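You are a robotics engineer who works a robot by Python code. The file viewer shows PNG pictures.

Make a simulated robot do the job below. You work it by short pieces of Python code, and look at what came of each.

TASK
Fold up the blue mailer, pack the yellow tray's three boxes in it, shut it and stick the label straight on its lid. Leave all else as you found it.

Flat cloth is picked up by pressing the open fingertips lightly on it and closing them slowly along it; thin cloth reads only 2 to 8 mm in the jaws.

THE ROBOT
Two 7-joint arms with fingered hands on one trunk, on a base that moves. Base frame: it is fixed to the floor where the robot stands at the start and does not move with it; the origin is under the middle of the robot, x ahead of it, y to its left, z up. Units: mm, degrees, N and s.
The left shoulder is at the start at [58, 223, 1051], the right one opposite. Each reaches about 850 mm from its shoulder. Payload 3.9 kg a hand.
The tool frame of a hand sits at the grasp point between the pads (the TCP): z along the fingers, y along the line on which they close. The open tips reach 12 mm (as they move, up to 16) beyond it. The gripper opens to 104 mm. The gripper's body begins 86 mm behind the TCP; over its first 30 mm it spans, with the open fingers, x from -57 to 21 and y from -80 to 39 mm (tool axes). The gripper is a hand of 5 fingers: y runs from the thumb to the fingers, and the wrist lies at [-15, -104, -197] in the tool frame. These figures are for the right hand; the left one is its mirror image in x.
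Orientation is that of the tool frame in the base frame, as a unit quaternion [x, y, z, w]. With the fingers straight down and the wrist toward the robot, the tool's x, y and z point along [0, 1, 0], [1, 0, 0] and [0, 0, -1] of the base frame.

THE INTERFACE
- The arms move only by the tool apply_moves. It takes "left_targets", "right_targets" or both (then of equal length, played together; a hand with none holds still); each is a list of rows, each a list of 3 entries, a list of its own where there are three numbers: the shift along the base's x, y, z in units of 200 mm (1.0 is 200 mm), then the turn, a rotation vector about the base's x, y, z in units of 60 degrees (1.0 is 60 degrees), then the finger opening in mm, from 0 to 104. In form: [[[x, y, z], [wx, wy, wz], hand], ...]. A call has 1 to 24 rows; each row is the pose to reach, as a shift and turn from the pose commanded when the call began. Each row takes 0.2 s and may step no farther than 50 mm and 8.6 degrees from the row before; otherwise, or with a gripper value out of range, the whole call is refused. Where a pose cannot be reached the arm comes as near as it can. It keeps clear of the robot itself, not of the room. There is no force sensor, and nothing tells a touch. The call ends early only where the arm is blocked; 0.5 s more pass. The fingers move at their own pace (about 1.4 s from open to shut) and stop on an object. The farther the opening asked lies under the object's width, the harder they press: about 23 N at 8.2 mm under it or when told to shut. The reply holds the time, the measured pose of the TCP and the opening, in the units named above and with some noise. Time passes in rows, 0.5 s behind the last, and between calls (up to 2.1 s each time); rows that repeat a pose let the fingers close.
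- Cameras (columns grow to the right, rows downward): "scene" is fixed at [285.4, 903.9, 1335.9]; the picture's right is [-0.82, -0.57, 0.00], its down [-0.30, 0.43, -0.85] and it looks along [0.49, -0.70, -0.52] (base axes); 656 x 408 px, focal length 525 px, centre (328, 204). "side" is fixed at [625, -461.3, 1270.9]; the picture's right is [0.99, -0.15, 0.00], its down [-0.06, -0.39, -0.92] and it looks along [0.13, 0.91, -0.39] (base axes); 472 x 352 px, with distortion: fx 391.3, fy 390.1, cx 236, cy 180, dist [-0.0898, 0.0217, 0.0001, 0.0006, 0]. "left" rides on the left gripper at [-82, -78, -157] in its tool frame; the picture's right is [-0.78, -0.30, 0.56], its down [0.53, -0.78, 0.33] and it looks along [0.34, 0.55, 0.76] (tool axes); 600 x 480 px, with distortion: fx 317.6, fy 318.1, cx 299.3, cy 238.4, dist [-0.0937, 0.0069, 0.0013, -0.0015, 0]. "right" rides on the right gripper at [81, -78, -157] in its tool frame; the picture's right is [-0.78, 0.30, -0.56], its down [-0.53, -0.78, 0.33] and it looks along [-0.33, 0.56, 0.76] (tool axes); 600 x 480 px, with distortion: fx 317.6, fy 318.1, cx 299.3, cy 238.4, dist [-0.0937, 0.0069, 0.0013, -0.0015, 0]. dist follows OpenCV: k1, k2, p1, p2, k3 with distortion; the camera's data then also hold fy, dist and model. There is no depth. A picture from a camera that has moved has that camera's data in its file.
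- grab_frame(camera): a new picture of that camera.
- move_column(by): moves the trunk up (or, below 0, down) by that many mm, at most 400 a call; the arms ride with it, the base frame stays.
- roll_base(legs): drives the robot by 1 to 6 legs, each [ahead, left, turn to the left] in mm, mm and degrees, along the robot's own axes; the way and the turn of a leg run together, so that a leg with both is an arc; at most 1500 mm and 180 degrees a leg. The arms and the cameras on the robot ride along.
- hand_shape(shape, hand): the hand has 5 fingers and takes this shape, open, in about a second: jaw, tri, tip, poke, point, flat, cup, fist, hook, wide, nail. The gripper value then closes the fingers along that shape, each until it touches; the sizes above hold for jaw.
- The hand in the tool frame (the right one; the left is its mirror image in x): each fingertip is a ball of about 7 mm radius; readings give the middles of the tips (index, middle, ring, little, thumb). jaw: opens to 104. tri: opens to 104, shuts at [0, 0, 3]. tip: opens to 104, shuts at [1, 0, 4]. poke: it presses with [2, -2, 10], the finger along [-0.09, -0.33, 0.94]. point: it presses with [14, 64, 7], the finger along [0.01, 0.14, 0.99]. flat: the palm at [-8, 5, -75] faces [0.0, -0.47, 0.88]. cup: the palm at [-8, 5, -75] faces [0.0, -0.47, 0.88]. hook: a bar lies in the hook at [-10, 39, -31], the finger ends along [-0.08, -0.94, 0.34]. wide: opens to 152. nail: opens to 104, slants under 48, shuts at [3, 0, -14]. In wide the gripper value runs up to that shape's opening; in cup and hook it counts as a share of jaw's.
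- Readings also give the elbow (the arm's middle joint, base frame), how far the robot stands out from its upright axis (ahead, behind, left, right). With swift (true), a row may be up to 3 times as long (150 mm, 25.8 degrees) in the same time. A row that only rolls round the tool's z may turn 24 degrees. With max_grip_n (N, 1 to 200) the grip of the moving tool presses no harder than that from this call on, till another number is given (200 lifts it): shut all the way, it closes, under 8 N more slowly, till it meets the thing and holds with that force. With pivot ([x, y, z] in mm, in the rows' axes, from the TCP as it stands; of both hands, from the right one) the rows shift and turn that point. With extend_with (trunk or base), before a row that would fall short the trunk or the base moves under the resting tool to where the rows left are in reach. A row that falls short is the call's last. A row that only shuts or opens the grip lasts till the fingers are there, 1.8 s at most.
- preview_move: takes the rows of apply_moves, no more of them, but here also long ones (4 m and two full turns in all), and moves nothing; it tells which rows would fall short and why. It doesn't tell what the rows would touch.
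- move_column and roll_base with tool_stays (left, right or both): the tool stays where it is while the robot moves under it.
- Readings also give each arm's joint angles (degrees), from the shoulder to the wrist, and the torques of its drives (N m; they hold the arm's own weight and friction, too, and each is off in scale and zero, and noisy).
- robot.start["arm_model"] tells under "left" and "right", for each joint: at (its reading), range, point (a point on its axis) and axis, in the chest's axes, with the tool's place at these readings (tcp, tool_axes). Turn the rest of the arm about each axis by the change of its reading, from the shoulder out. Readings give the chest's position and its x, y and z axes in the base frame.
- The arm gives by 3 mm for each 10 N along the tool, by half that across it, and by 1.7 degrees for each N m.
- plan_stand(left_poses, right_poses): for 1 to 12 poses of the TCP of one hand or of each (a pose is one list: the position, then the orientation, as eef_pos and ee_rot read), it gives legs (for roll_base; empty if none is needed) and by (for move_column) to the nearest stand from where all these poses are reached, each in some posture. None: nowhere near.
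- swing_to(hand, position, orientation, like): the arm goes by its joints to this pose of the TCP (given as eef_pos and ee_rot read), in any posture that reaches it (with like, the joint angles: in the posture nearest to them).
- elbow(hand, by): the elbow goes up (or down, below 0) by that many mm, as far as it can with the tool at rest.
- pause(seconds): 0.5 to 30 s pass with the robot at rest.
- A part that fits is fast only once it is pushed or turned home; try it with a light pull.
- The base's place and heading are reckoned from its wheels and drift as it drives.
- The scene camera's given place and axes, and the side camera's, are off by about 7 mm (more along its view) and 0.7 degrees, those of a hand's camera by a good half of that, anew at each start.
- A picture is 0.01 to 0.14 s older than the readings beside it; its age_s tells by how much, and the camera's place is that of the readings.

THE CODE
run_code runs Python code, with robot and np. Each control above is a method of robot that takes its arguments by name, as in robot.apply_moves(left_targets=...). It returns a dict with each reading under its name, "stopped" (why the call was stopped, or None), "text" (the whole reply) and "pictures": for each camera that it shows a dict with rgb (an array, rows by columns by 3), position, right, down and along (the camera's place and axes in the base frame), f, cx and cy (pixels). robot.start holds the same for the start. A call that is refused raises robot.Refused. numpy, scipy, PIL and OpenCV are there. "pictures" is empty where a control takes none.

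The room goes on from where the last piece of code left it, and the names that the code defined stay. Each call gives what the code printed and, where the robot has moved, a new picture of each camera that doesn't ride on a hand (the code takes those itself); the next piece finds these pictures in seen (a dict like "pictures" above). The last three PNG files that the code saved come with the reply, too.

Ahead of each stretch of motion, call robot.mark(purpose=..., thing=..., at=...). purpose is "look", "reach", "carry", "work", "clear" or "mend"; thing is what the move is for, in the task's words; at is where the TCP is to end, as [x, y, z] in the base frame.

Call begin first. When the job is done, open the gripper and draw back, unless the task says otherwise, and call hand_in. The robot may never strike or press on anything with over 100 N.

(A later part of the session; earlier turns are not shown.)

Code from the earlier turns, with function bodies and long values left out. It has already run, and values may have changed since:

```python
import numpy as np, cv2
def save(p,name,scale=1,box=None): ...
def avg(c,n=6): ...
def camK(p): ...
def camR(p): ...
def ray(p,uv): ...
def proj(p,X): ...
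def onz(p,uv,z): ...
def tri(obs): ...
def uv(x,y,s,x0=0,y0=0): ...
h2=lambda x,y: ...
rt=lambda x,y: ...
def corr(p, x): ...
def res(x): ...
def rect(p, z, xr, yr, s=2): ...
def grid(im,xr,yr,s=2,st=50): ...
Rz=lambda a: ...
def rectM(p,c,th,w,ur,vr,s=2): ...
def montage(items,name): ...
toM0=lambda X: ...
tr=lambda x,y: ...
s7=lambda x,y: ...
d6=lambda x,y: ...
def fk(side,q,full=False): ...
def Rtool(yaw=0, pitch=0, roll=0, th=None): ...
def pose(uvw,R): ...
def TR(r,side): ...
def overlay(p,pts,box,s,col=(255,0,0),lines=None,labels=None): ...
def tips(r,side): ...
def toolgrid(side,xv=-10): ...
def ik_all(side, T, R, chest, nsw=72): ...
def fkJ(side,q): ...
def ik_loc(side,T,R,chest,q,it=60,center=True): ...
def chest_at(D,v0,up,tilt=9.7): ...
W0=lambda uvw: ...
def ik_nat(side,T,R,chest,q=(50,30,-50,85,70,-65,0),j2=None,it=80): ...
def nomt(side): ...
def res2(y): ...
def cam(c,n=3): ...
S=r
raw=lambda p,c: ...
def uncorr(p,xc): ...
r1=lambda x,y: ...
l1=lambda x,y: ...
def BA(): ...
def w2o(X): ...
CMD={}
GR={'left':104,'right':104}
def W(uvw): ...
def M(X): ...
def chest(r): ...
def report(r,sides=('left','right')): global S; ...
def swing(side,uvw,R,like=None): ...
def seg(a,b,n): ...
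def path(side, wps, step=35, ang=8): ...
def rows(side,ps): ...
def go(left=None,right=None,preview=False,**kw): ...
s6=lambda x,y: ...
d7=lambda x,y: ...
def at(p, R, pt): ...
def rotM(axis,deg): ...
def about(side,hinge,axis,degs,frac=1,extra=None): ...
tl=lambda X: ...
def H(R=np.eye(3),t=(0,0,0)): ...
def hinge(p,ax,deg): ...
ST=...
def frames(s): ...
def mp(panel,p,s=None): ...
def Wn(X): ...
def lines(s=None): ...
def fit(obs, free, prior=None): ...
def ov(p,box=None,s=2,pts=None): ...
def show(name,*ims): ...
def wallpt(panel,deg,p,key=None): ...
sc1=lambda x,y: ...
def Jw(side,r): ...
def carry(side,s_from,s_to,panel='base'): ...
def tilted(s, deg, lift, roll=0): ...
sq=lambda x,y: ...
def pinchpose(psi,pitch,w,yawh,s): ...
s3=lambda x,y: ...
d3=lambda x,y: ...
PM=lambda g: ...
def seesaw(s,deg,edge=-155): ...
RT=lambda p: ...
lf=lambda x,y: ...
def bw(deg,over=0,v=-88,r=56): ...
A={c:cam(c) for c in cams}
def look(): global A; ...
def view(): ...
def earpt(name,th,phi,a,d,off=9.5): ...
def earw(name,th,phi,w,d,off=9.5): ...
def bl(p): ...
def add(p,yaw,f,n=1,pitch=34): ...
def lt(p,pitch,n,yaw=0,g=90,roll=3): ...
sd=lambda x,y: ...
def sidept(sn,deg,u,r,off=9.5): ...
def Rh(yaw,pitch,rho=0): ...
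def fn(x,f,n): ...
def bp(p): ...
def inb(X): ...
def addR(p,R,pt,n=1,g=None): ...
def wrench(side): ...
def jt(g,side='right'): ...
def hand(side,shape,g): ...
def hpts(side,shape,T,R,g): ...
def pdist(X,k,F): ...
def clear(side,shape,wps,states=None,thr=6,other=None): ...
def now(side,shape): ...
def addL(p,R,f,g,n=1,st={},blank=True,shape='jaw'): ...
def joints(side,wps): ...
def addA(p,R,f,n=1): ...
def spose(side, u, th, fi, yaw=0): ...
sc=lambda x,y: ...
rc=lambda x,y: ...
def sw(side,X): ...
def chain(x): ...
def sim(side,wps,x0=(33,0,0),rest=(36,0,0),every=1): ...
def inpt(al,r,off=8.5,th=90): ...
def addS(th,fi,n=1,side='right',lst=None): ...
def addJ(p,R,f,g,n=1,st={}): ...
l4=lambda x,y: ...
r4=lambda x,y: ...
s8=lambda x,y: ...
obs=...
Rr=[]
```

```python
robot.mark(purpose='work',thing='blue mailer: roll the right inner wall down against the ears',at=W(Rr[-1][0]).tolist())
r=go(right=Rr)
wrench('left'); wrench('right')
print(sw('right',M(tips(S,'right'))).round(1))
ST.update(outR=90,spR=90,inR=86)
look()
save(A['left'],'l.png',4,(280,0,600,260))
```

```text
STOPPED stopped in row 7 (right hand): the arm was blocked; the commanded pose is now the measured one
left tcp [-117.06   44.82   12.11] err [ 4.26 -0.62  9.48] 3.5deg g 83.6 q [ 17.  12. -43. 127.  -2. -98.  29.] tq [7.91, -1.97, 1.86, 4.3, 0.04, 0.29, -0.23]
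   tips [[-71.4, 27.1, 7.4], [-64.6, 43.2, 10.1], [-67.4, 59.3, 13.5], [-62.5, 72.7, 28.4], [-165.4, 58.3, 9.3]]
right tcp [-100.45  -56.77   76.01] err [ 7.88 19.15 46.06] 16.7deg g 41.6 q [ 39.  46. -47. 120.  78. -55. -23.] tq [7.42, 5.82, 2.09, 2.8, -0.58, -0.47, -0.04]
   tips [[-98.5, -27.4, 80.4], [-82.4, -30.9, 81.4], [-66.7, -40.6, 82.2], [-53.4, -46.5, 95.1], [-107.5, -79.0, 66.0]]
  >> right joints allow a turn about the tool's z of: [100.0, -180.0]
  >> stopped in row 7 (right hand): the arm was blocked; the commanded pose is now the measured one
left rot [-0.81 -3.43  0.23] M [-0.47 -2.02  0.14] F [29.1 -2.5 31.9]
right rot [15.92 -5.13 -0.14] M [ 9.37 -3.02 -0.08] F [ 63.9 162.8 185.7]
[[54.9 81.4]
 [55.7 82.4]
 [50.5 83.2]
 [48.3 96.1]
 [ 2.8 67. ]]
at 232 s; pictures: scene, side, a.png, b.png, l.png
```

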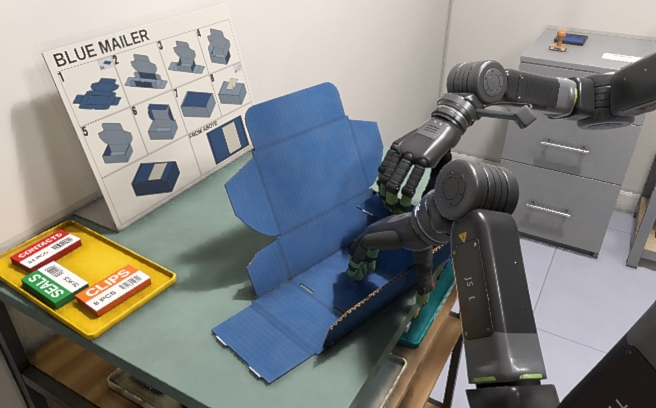

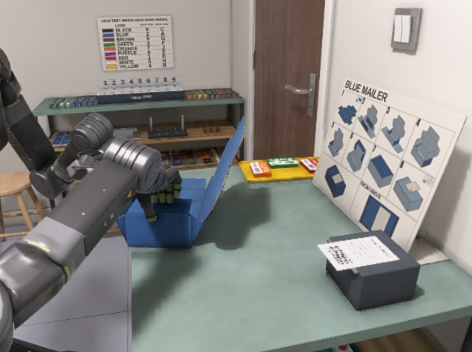

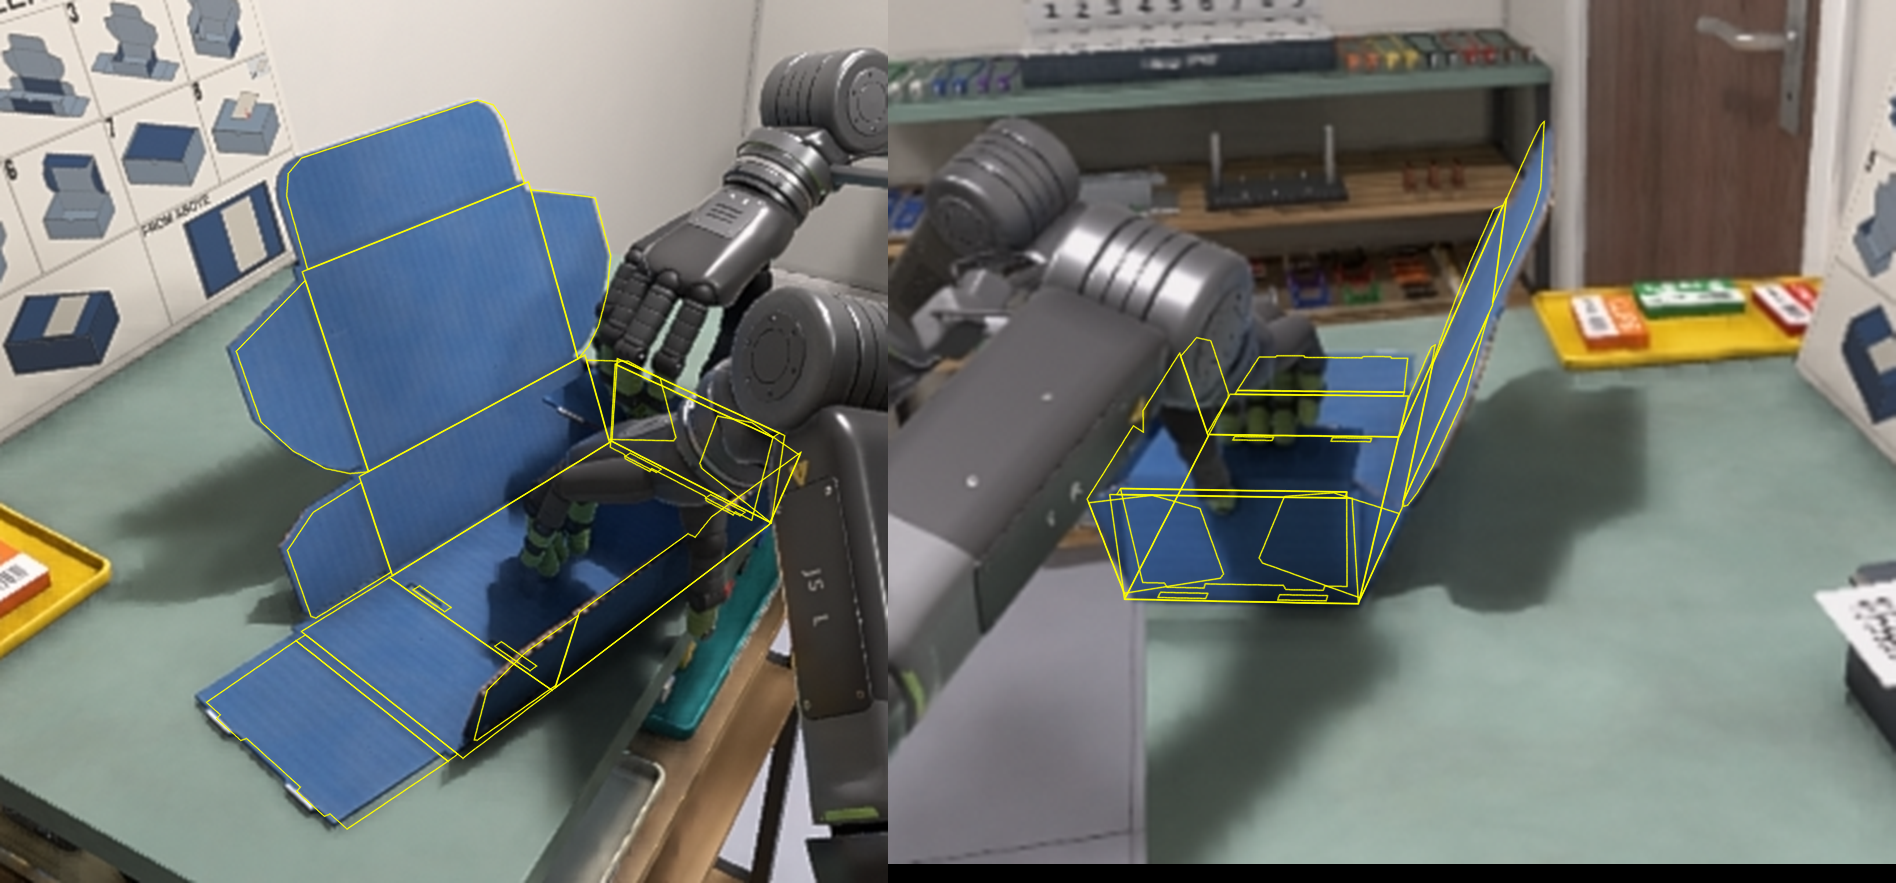

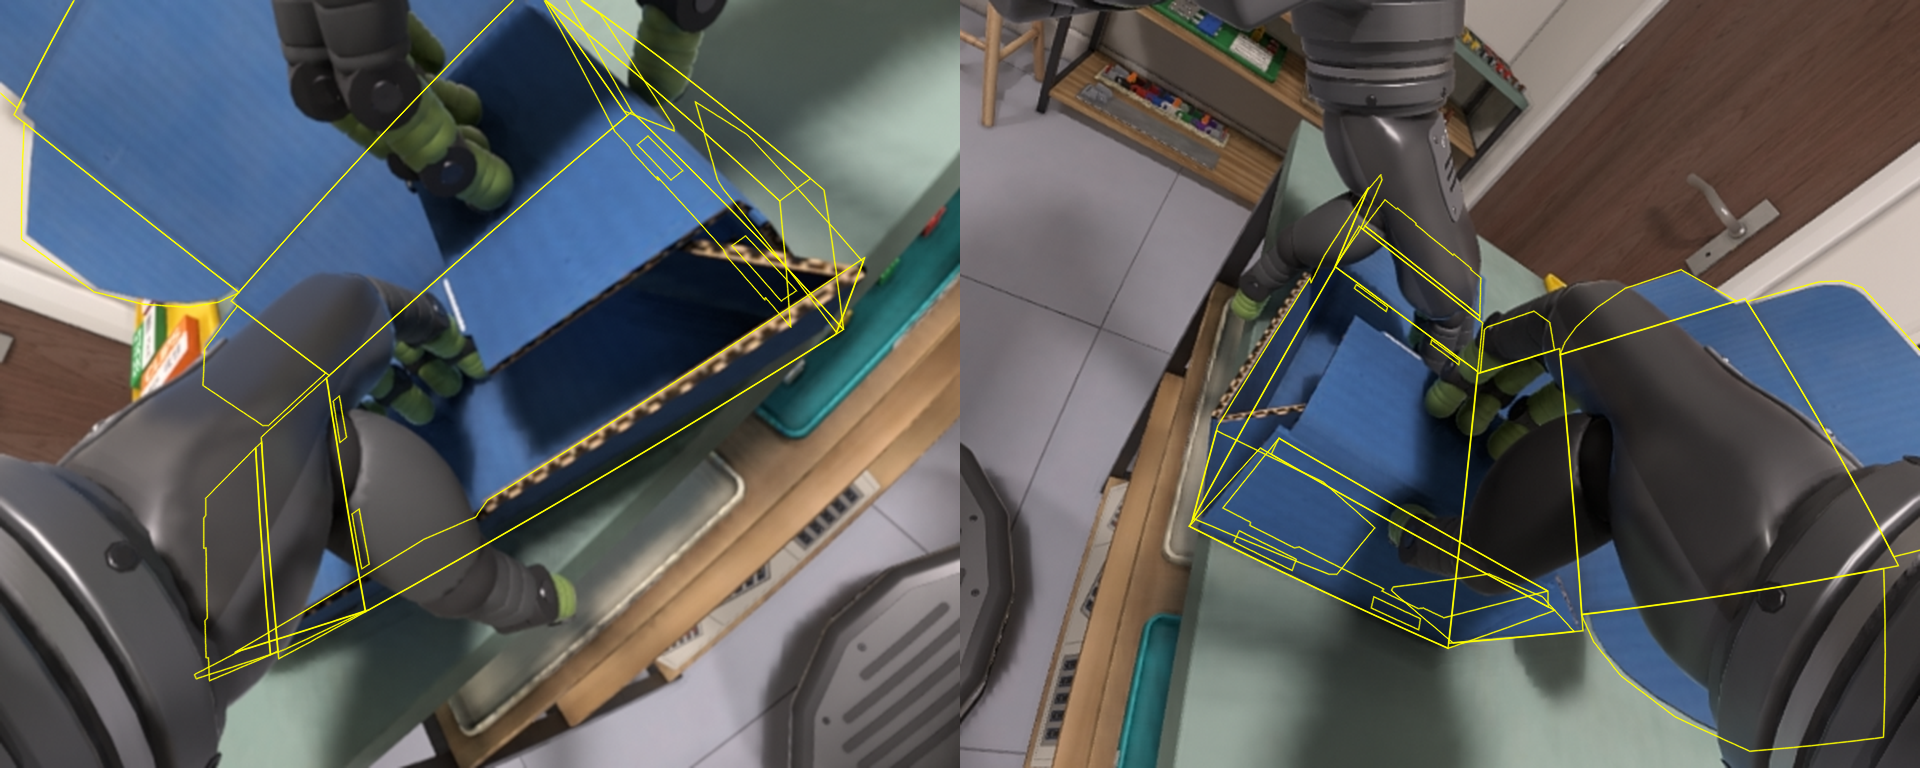

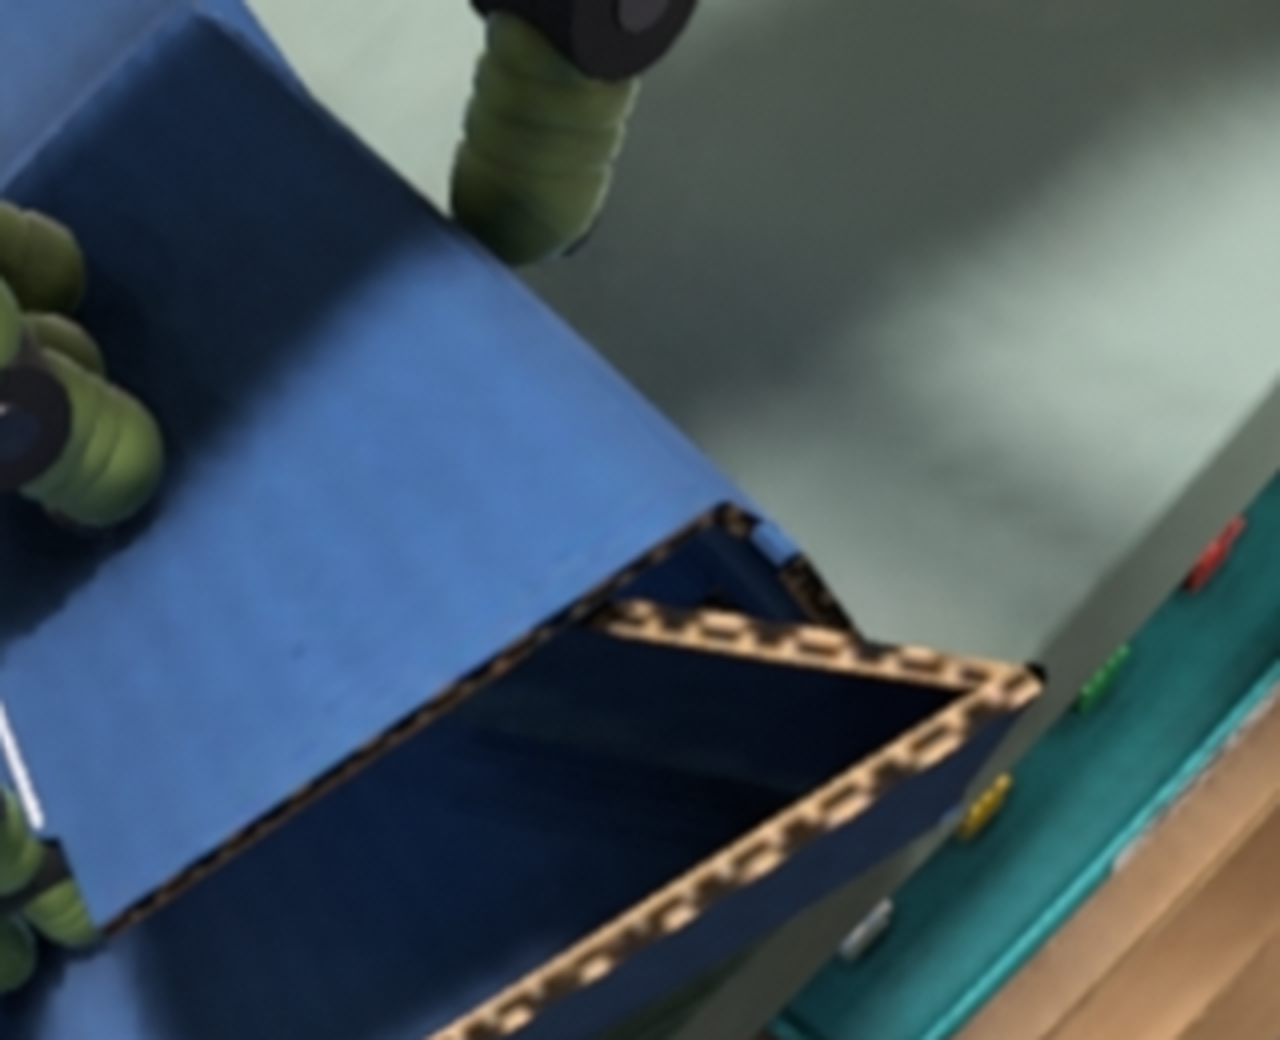

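```python
print(S['text'][:2500])
oldL=CMD['left']
z=[[[0,0,0],[0,0,0],90]]; z2=[[[0,0,0],[0,0,0],41.6]]
print(robot.preview_move(left_targets=z,right_targets=z2)['text'])
print(tips(S,'left').round(1)); print(tips(S,'right').round(1))
save(A['right'],'r.png',4,(100,150,460,450))
save(A['side'],'s.png',10,(110,150,230,260))
```

```text
time_s: 231.9
left_eef_pos: [545.9, 358.2, 834.6]
left_ee_rot: [0.768, 0.64, 0.024, -0.014]
left_grip_width: 83.6
left_shape: jaw
left_fingertips: [[-5.3, 48.7, 4.9], [12.1, 51.0, 3.1], [27.1, 44.1, 0.5], [42.1, 45.4, -13.6], [0.1, -50.2, 2.4]]
left_joint angles: [17.2, 11.7, -42.7, 127.0, -2.0, -98.1, 28.9]
left_joint torques: [7.91, -1.97, 1.86, 4.3, 0.04, 0.29, -0.23]
left_elbow: [278.3, 570.1, 858.7]
right_eef_pos: [571.1, 258.4, 898.5]
right_ee_rot: [0.09, 0.985, 0.146, 0.02]
right_grip_width: 41.6
right_shape: jaw
right_fingertips: [[5.9, 28.9, 4.1], [-10.6, 30.0, 3.6], [-28.3, 25.2, 1.6], [-42.9, 26.9, -11.2], [1.0, -25.2, 2.8]]
right_joint angles: [39.2, 45.5, -46.6, 119.5, 77.6, -54.8, -22.8]
right_joint torques: [7.42, 5.82, 2.09, 2.8, -0.58, -0.47, -0.04]
right_elbow: [398.1, -145.6, 983.9]
right joints allow a turn about the tool's z of: [100.0, -180.0]
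trunk travel left (down, up): [-286.0, 106.0]
robot x, y, heading: [184.7, 283.9, 4.7]
stands out: [447.0, 377.0, 350.0, 525.0]
chest position: [163.7, 281.2, 1169.9]
chest axes: [[0.9956, 0.0844, -0.0417], [-0.0844, 0.9964, 0.0009], [0.0416, 0.0026, 0.9991]]
stopped in row 7 (right hand): the arm was blocked; the commanded pose is now the measured one
every row is in reach
left fingertips at the last pose, as now bent (base frame): [[592.0, 342.0, 827.0], [598.0, 360.0, 829.0], [594.0, 376.0, 833.0], [597.0, 389.0, 847.0], [496.0, 366.0, 830.0]]
right fingertips at the last pose, as now bent (base frame): [[570.0, 286.0, 897.0], [587.0, 284.0, 898.0], [601.0, 275.0, 899.0], [617.0, 270.0, 913.0], [566.0, 234.0, 884.0]]
[[592.9 344.5 829.9]
 [598.3 361.  832.6]
 [594.2 376.9 836. ]
 [597.9 390.6 850.9]
 [496.6 367.5 831.7]]
[[570.5 287.8 902.9]
 [586.9 285.7 903.9]
 [603.3 277.4 904.7]
 [617.1 272.7 917.6]
 [566.  235.7 888.5]]
at 232 s; pictures: scene, side, r.png, s.png
```

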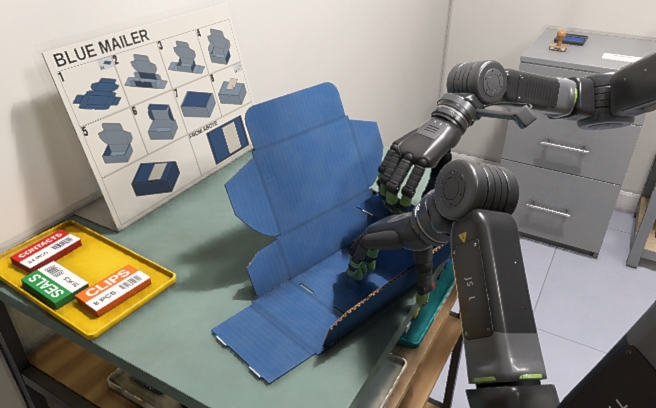

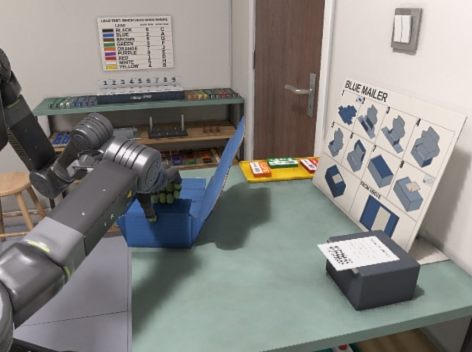

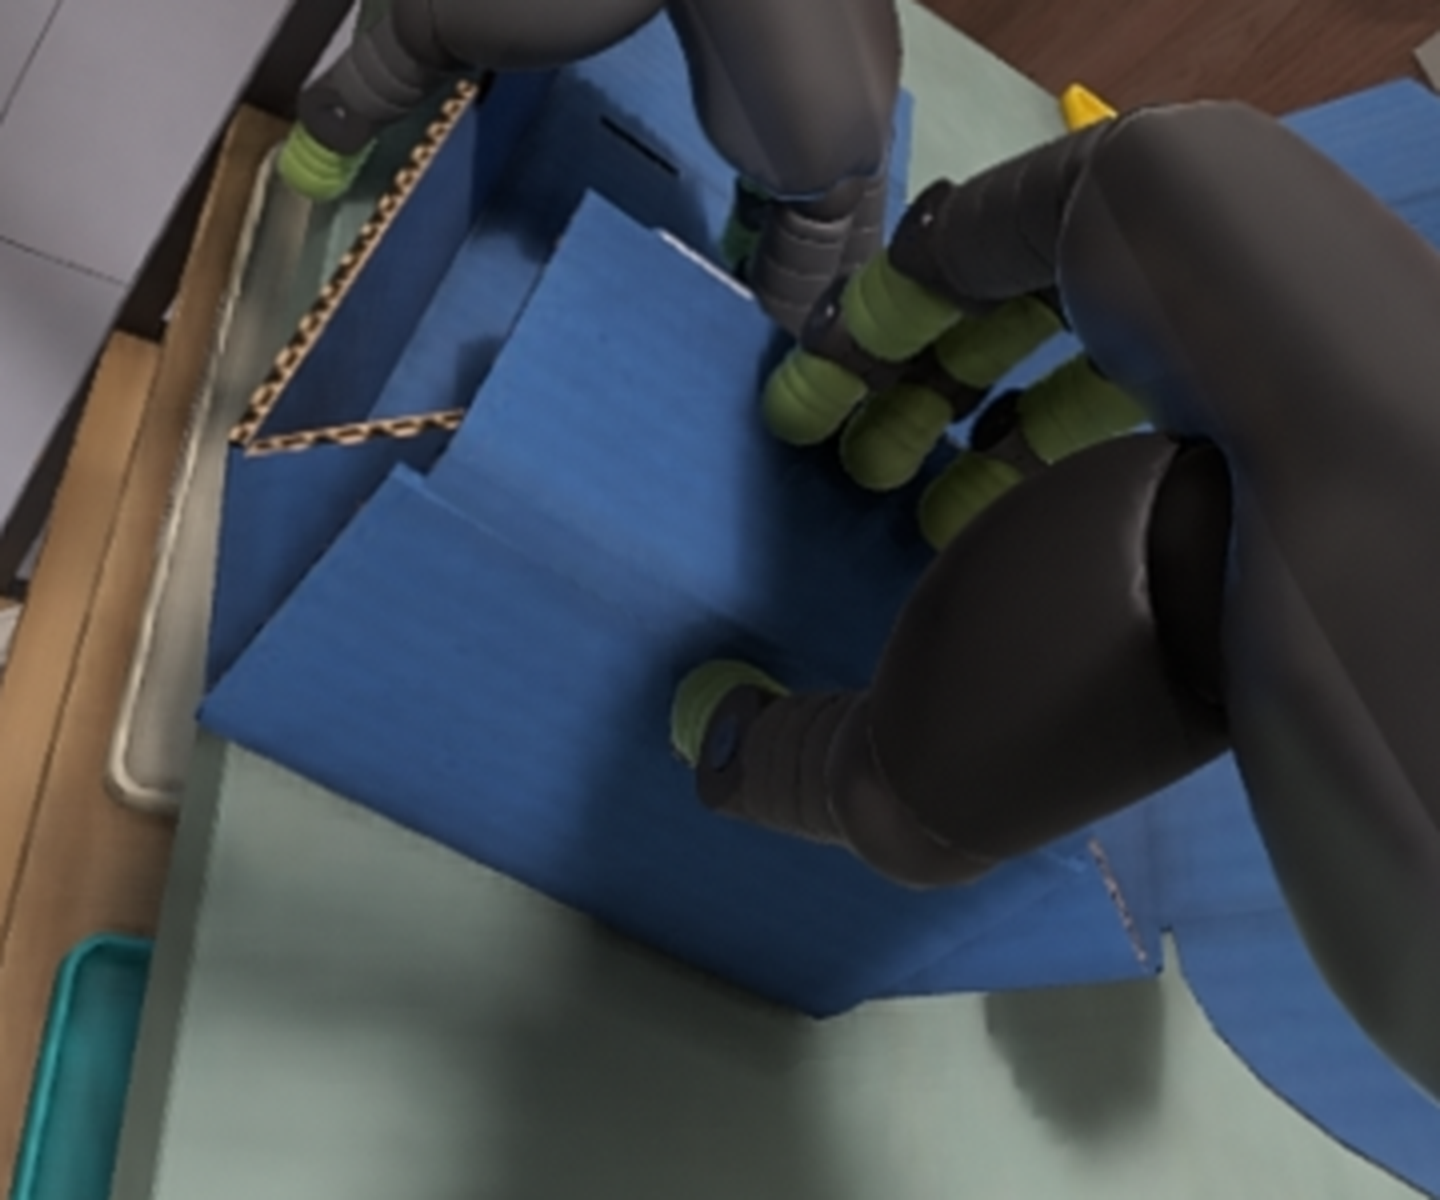

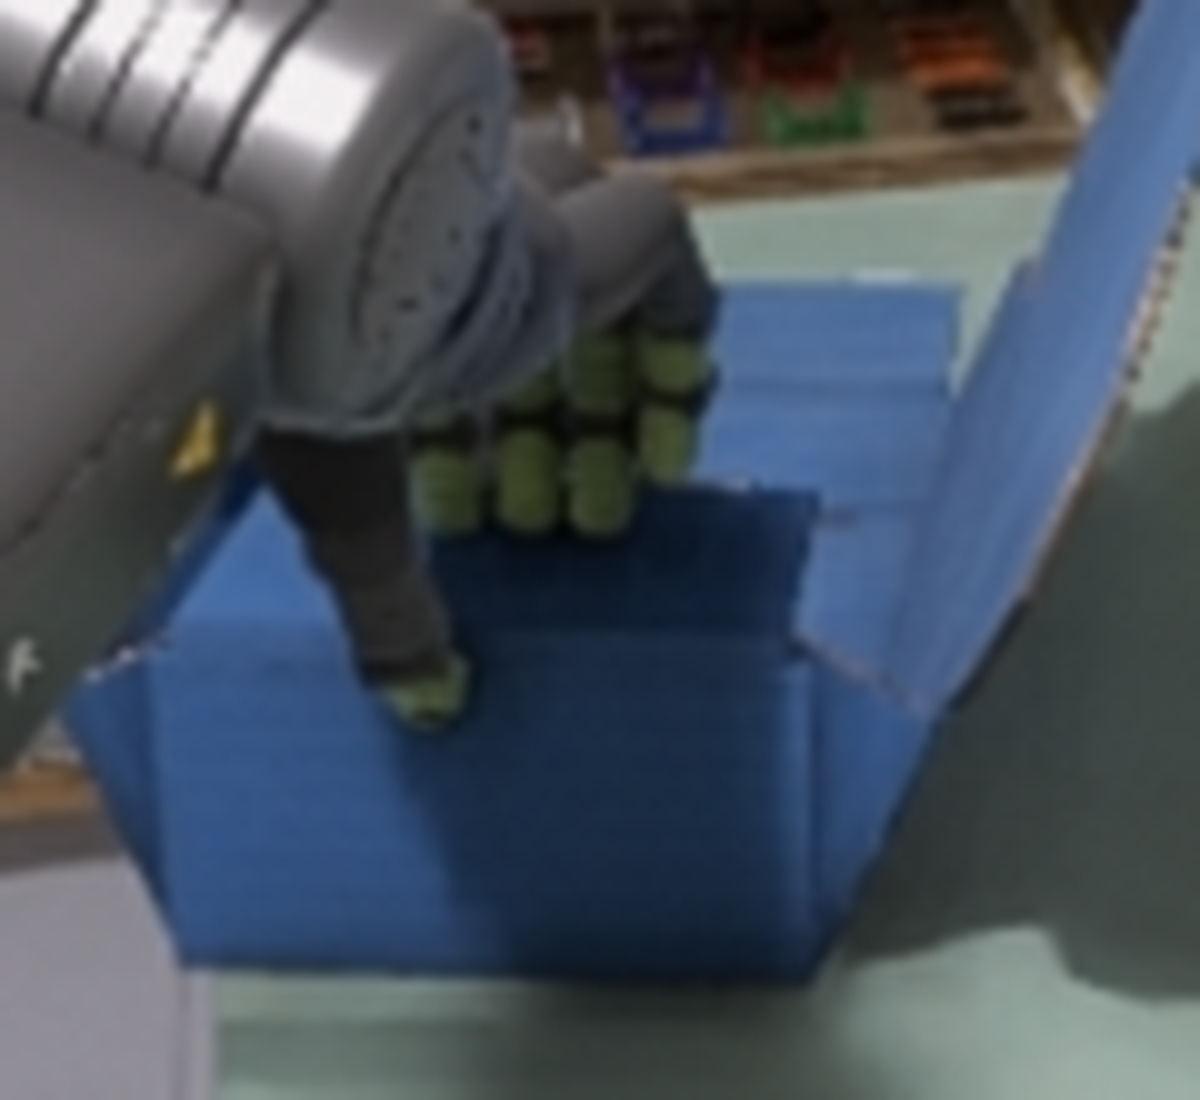

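```python
r=robot.grab_frame(camera='left')
print(list(r.keys()))
for k in r:
    if 'eef' in k or 'grip' in k or 'torque' in k: print(k,r[k])
l4b=lambda x,y:np.array(uv(x,y,4,280,0)); sd=lambda x,y:np.array(uv(x,y,10,110,150))
obs=[(A['left'],l4b(97,932),'inR',(-60,-248,-2)),(A['left'],l4b(725,502),'inR',(-64,-183,-2)),(A['left'],l4b(197,15),'inR',(64,-183,-2)),(A['left'],l4b(797,553),'outR',(-68,-176,-2)),
(A['right'],r4(590,188),'inR',(-60,-248,-2)),(A['right'],r4(395,465),'outR',(-68,-176,-2)),(A['right'],r4(197,715),'outR',(-68,-107,-2)),(A['right'],r4(822,1020),'outR',(68,-107,-2)),
(A['right'],r4(1162,972),'back',(135.5,-104.5,-2)),(A['right'],r4(230,440),'front',(-134,-104.5,-2)),(A['left'],l4b(1045,685),'front',(-134,-104.5,-2)),
(A['side'],sd(818,492),'inR',(60,-248,-2)),(A['side'],sd(185,965),'outR',(-68,-107,-2)),(A['side'],sd(812,982),'outR',(68,-107,-2)),(A['side'],sd(810,660),'outR',(68,-176,-2)),(A['side'],sd(935,718),'back',(135.5,-104.5,-2)),(A['side'],sd(960,287),'inL',(60,248,0))]
ST.update(outR=99,spR=20,inR=60)
fit(obs,['u','v','yaw','outR','spR','inR','front','back'])
print(chain((ST['outR'],ST['spR'],ST['inR'])).round(1))
for phi in (100,110,120,130):
    s_=dict(ST,earRF=phi,earRB=phi)
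    print(phi,[((proj(A['left'],W(mp('earRF',(-130.5,-104.5-d,-1),s_)))[0]-[280,0])*4).round().tolist() for d in (0,25)],[((proj(A['right'],W(mp('earRB',(130.5,-104.5-d,-1),s_)))[0]-[100,150])*4).round().tolist() for d in (0,25)])
```

```text
['stopped', 'text', 'taken', 'pictures']
{'u': -71.9, 'v': 21.2, 'yaw': -15.3, 'outR': 99.6, 'spR': -3.9, 'inR': 86.8, 'front': 75.6, 'back': 67.6} res [[-0.5, 0.1], [-1.8, -2.9], [-8.0, -7.8], [0.9, 1.8], [-0.6, 0.5], [-1.3, -0.5], [-3.9, 1.0], [1.0, 1.0], [0.1, -0.0], [-0.1, 1.7], [-0.8, 1.0], [-1.0, -0.7], [-2.2, -0.2], [0.1, -0.6], [-0.6, -0.1], [0.3, -1.0], [-0.9, 0.6]]
[[ 0.   0. ]
 [11.5 68. ]
 [12.2 75. ]
 [78.2 72.1]]
100 [[1026.0, 671.0], [780.0, 481.0]] [[1131.0, 974.0], [1085.0, 890.0]]
110 [[1024.0, 670.0], [743.0, 521.0]] [[1131.0, 973.0], [1086.0, 869.0]]
120 [[1022.0, 669.0], [714.0, 565.0]] [[1130.0, 972.0], [1088.0, 852.0]]
130 [[1020.0, 668.0], [693.0, 612.0]] [[1130.0, 972.0], [1092.0, 840.0]]
at 232 s; pictures: none, as the robot has not moved
```

```python
print(r['text'])
def campose(side):
    p=robot.grab_frame(camera=side)['pictures'][side]
    c={'left':([-82,-78,-157],[[-0.78,-0.30,0.56],[0.53,-0.78,0.33],[0.34,0.55,0.76]]),'right':([81,-78,-157],[[-0.78,0.30,-0.56],[-0.53,-0.78,0.33],[-0.33,0.56,0.76]])}[side]
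    return np.array(p['position'])
for s_ in ('left','right'):
    T,R=TR(S,s_); off={'left':[-82,-78,-157],'right':[81,-78,-157]}[s_]
    print(s_,campose(s_),(T+R@off).round(1))
import re
def cmdpose(side):
    # commanded pose from the preview of a zero row
    t=robot.preview_move(**{side+'_targets':[[[0,0,0],[0,0,0],float(S[side+'_grip_width'])]]})['text']
    Q=np.array(eval(re.search(r'\(base frame\): (\[\[.*\]\])',t).group(1))); P=np.array(S[side+'_fingertips'])
    return Q,P
for s_ in ('left','right'):
    Q,P=cmdpose(s_); T,R=TR(S,s_); d=Q-(P@R.T+T); print(s_,d.round(1).tolist())
```

```text
taken
left [451.6 282.7 983. ] [451.5 283.5 986.1]
right [ 467.8  156.2 1025.8] [ 467.8  155.2 1024.9]
left [[-0.9, -2.5, -2.9], [-0.3, -1.0, -3.6], [-0.2, -0.9, -3.0], [-0.9, -1.6, -3.9], [-0.6, -1.5, -1.7]]
right [[-0.5, -1.8, -5.9], [0.1, -1.7, -5.9], [-2.3, -2.4, -5.7], [-0.1, -2.7, -4.6], [0.0, -1.7, -4.5]]
at 232 s; pictures: scene, side
```

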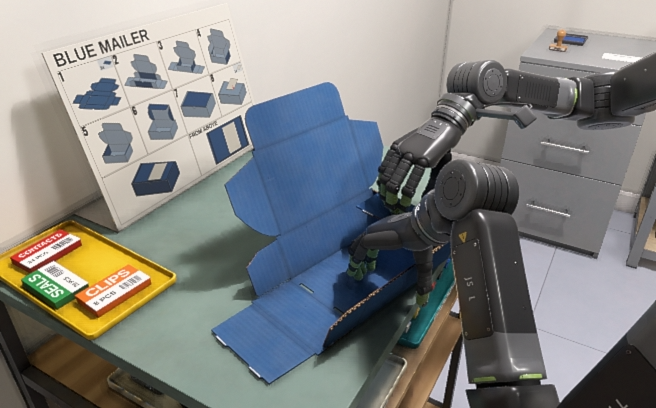

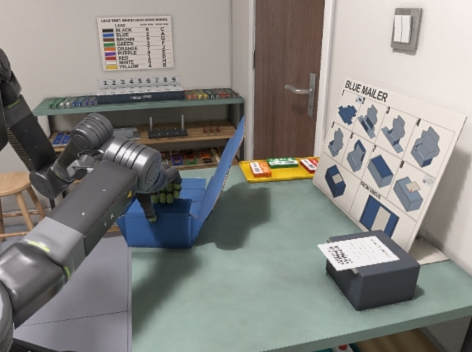

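```python
def resync(side):
    Q,P=cmdpose(side); T,R=TR(S,side); CMD[side]=(T+(Q-(P@R.T+T)).mean(0),R)
resync('left'); resync('right'); GR['right']=41.6; GR['left']=90
L=[(M(oldL[0])+[1,1.5,0],oldL[1],90,2),(None,None,None,1)]
Rr=[]
addS((-2,64),(50,85),1); addS((-9.5,58),(41,86),2)
for w in Rr: print(np.round(w[0],1),round(w[2],1))
robot.mark(purpose='mend',thing='blue mailer: bring the right outer wall back upright',at=W(Rr[-1][0]).tolist())
r=go(left=L,right=Rr)
wrench('left'); wrench('right')
print(sw('right',M(tips(S,'right'))).round(1))
ST.update(outR=90,spR=10,inR=70,earRF=90,earRB=90)
look()
save(A['left'],'l.png',4,(280,0,600,260))
```

```text
[-101.8  -57.5   77.7] 41.1
[-104.1  -65.9   75.1] 42.7
left tcp [-117.92   45.39   12.21] err [ 2.41 -1.54  9.58] 1.6deg g 83.8 q [  19.   12.  -42.  126.    1. -100.   30.] tq [2.27, 1.93, -0.4, -1.02, 0.83, -1.55, -0.31]
   tips [[-71.5, 25.5, 7.9], [-64.1, 42.3, 8.6], [-68.2, 59.7, 11.9], [-62.7, 73.1, 26.6], [-166.4, 57.9, 10.2]]
right tcp [-104.22  -65.58   77.61] err [-0.13  0.29  2.51] 1.0deg g 44.1 q [ 29.  49. -40. 118.  92. -43. -40.] tq [8.95, 5.53, 5.08, 4.03, 0.28, 0.85, 0.08]
   tips [[-102.8, -37.8, 88.2], [-87.5, -42.3, 89.1], [-70.1, -48.6, 90.4], [-57.0, -56.8, 103.3], [-110.3, -89.9, 60.1]]
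  >> left joints allow a turn about the tool's z of: [190.0, -40.0]
  >> right joints allow a turn about the tool's z of: [120.0, -180.0]
left rot [-0.69 -1.39  0.05] M [-0.4  -0.82  0.03] F [15.7 -8.6 31.7]
right rot [-0.93  0.24  0.1 ] M [-0.55  0.14  0.06] F [ 0.   5.2 10.7]
[[ 41.9  89.2]
 [ 41.6  90.1]
 [ 40.2  91.4]
 [ 35.7 104.3]
 [-10.3  61.1]]
at 233 s; pictures: scene, side, a.png, b.png, l.png
```

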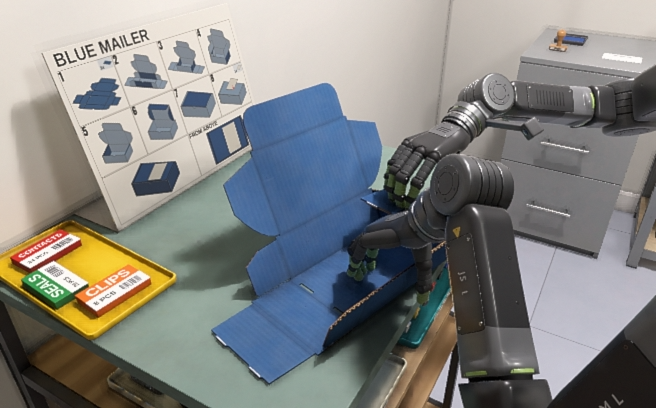

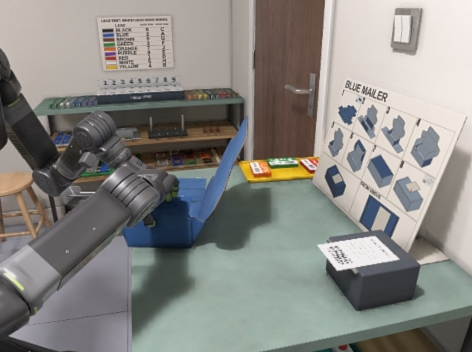

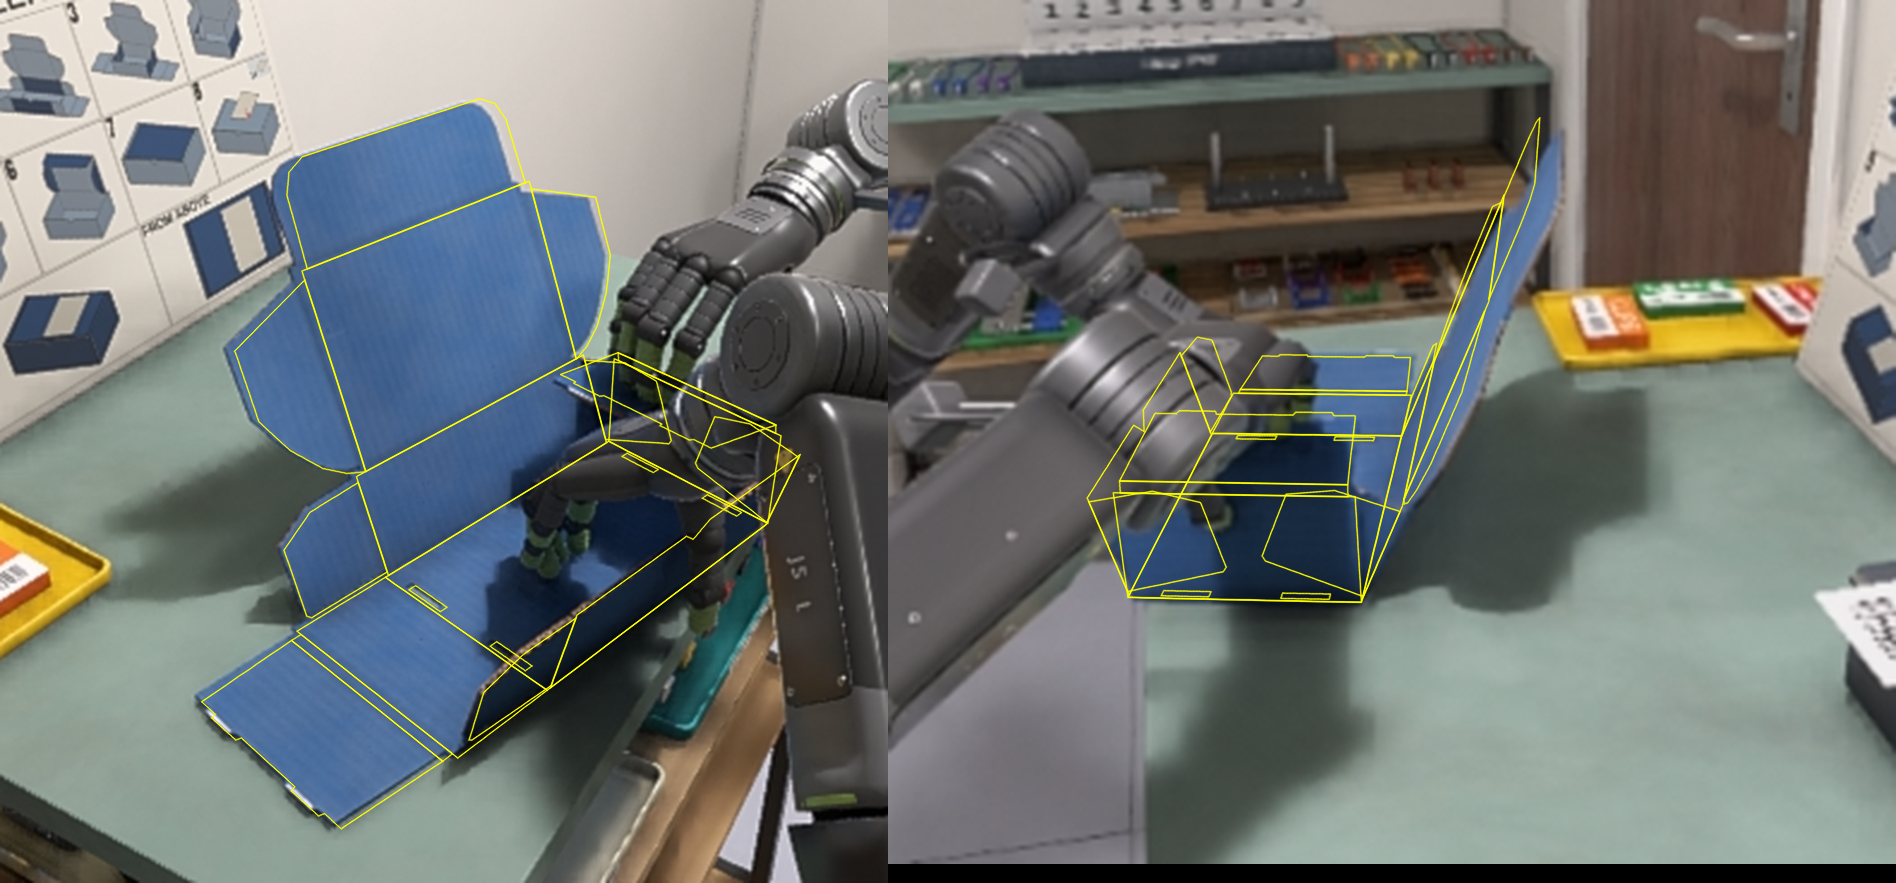

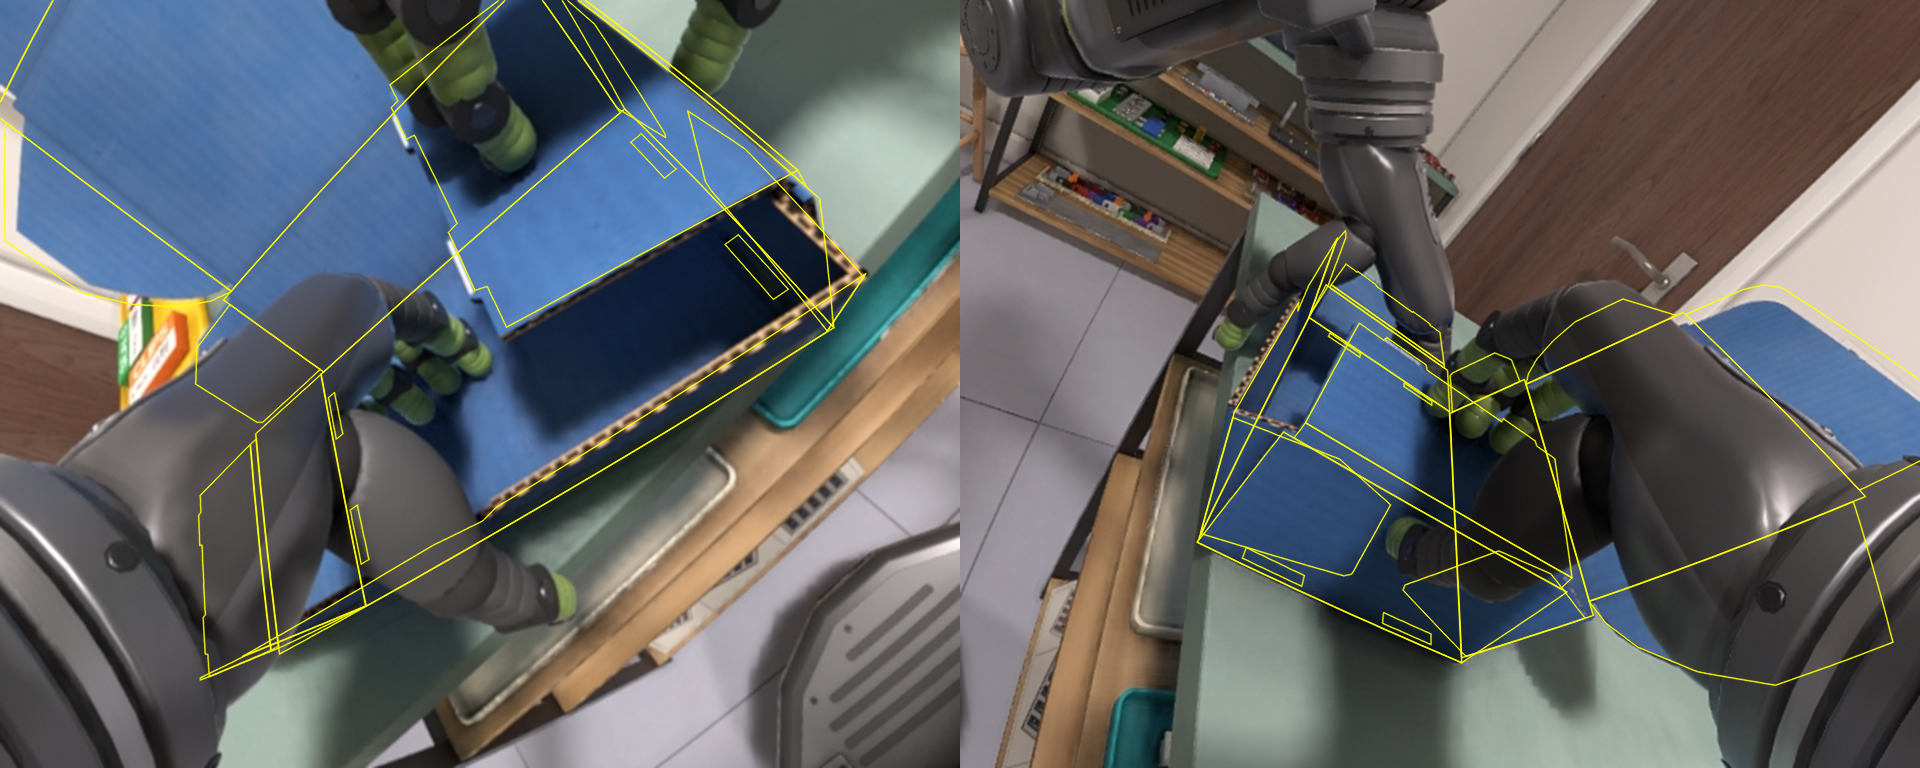

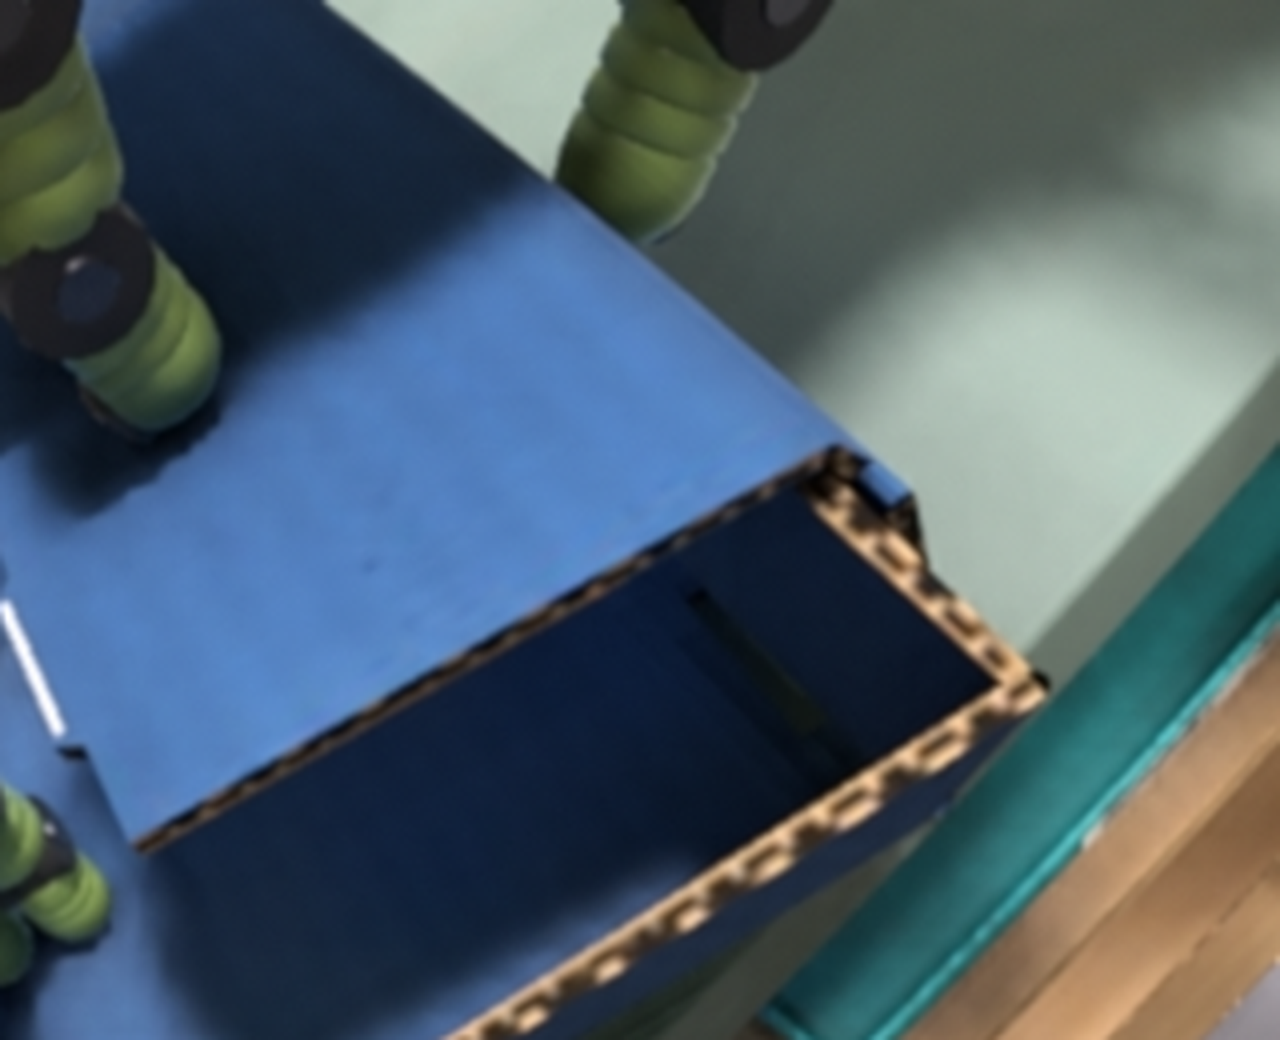

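```python
CMD['right']=TR(S,'right'); GR['right']=43
def inp2(al,sp,r,off=8.5):
    C=chain((90,sp,al-sp)); e=(C[3]-C[2])/66; return C[2]+e*r+np.array([-e[1],e[0]])*off-[0,1]
Rr=[]
for al,sp,r_,wt in [(98,19,38.3,56),(115,27,36,53)]: addS((-9.5,wt),inp2(al,sp,r_)); print(inp2(al,sp,r_).round(1))
for w in Rr: print(np.round(w[0],1),round(w[2],1))
robot.mark(purpose='work',thing='blue mailer: roll the right inner wall over the ears',at=W(Rr[-1][0]).tolist())
r=go(right=Rr)
wrench('left'); wrench('right')
print(sw('right',M(tips(S,'right'))).round(1))
ST.update(outR=90,spR=27,inR=88,back=65)
look()
save(A['left'],'l.png',4,(280,0,600,260))
```

```text
[41.4 77.7]
[39.4 66.7]
[-103.9  -65.4   70.1] 40.3
[-104.1  -65.9   63.2] 35.8
left tcp [-118.74   45.16   12.21] err [ 1.59 -1.77  9.58] 1.7deg g 84.4 q [  19.   12.  -43.  126.    1. -100.   30.] tq [3.1, 1.21, 0.15, -1.16, 1.06, -1.78, -0.38]
   tips [[-71.6, 26.6, 8.4], [-64.9, 42.2, 8.7], [-69.0, 59.6, 12.0], [-63.6, 72.9, 26.8], [-167.2, 57.6, 10.0]]
right tcp [-103.11  -63.17   74.31] err [ 1.    2.77 11.12] 1.8deg g 41.2 q [ 37.  47. -46. 119.  81. -52. -27.] tq [2.63, 9.44, -1.43, -0.84, -1.69, -2.4, -0.27]
   tips [[-101.3, -33.9, 79.7], [-85.4, -36.4, 80.9], [-70.6, -47.9, 81.1], [-56.4, -54.4, 94.4], [-108.4, -83.1, 64.3]]
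  >> right joints allow a turn about the tool's z of: [100.0, -180.0]
left rot [-0.72 -1.55  0.13] M [-0.42 -0.91  0.08] F [ 10.3 -10.1  31.7]
right rot [ 1.51 -0.92  0.11] M [ 0.89 -0.54  0.06] F [ 9.6 28.4 43.9]
[[46.  80.7]
 [47.8 81.9]
 [40.7 82.1]
 [38.2 95.4]
 [-3.3 65.3]]
at 234 s; pictures: scene, side, a.png, b.png, l.png
```

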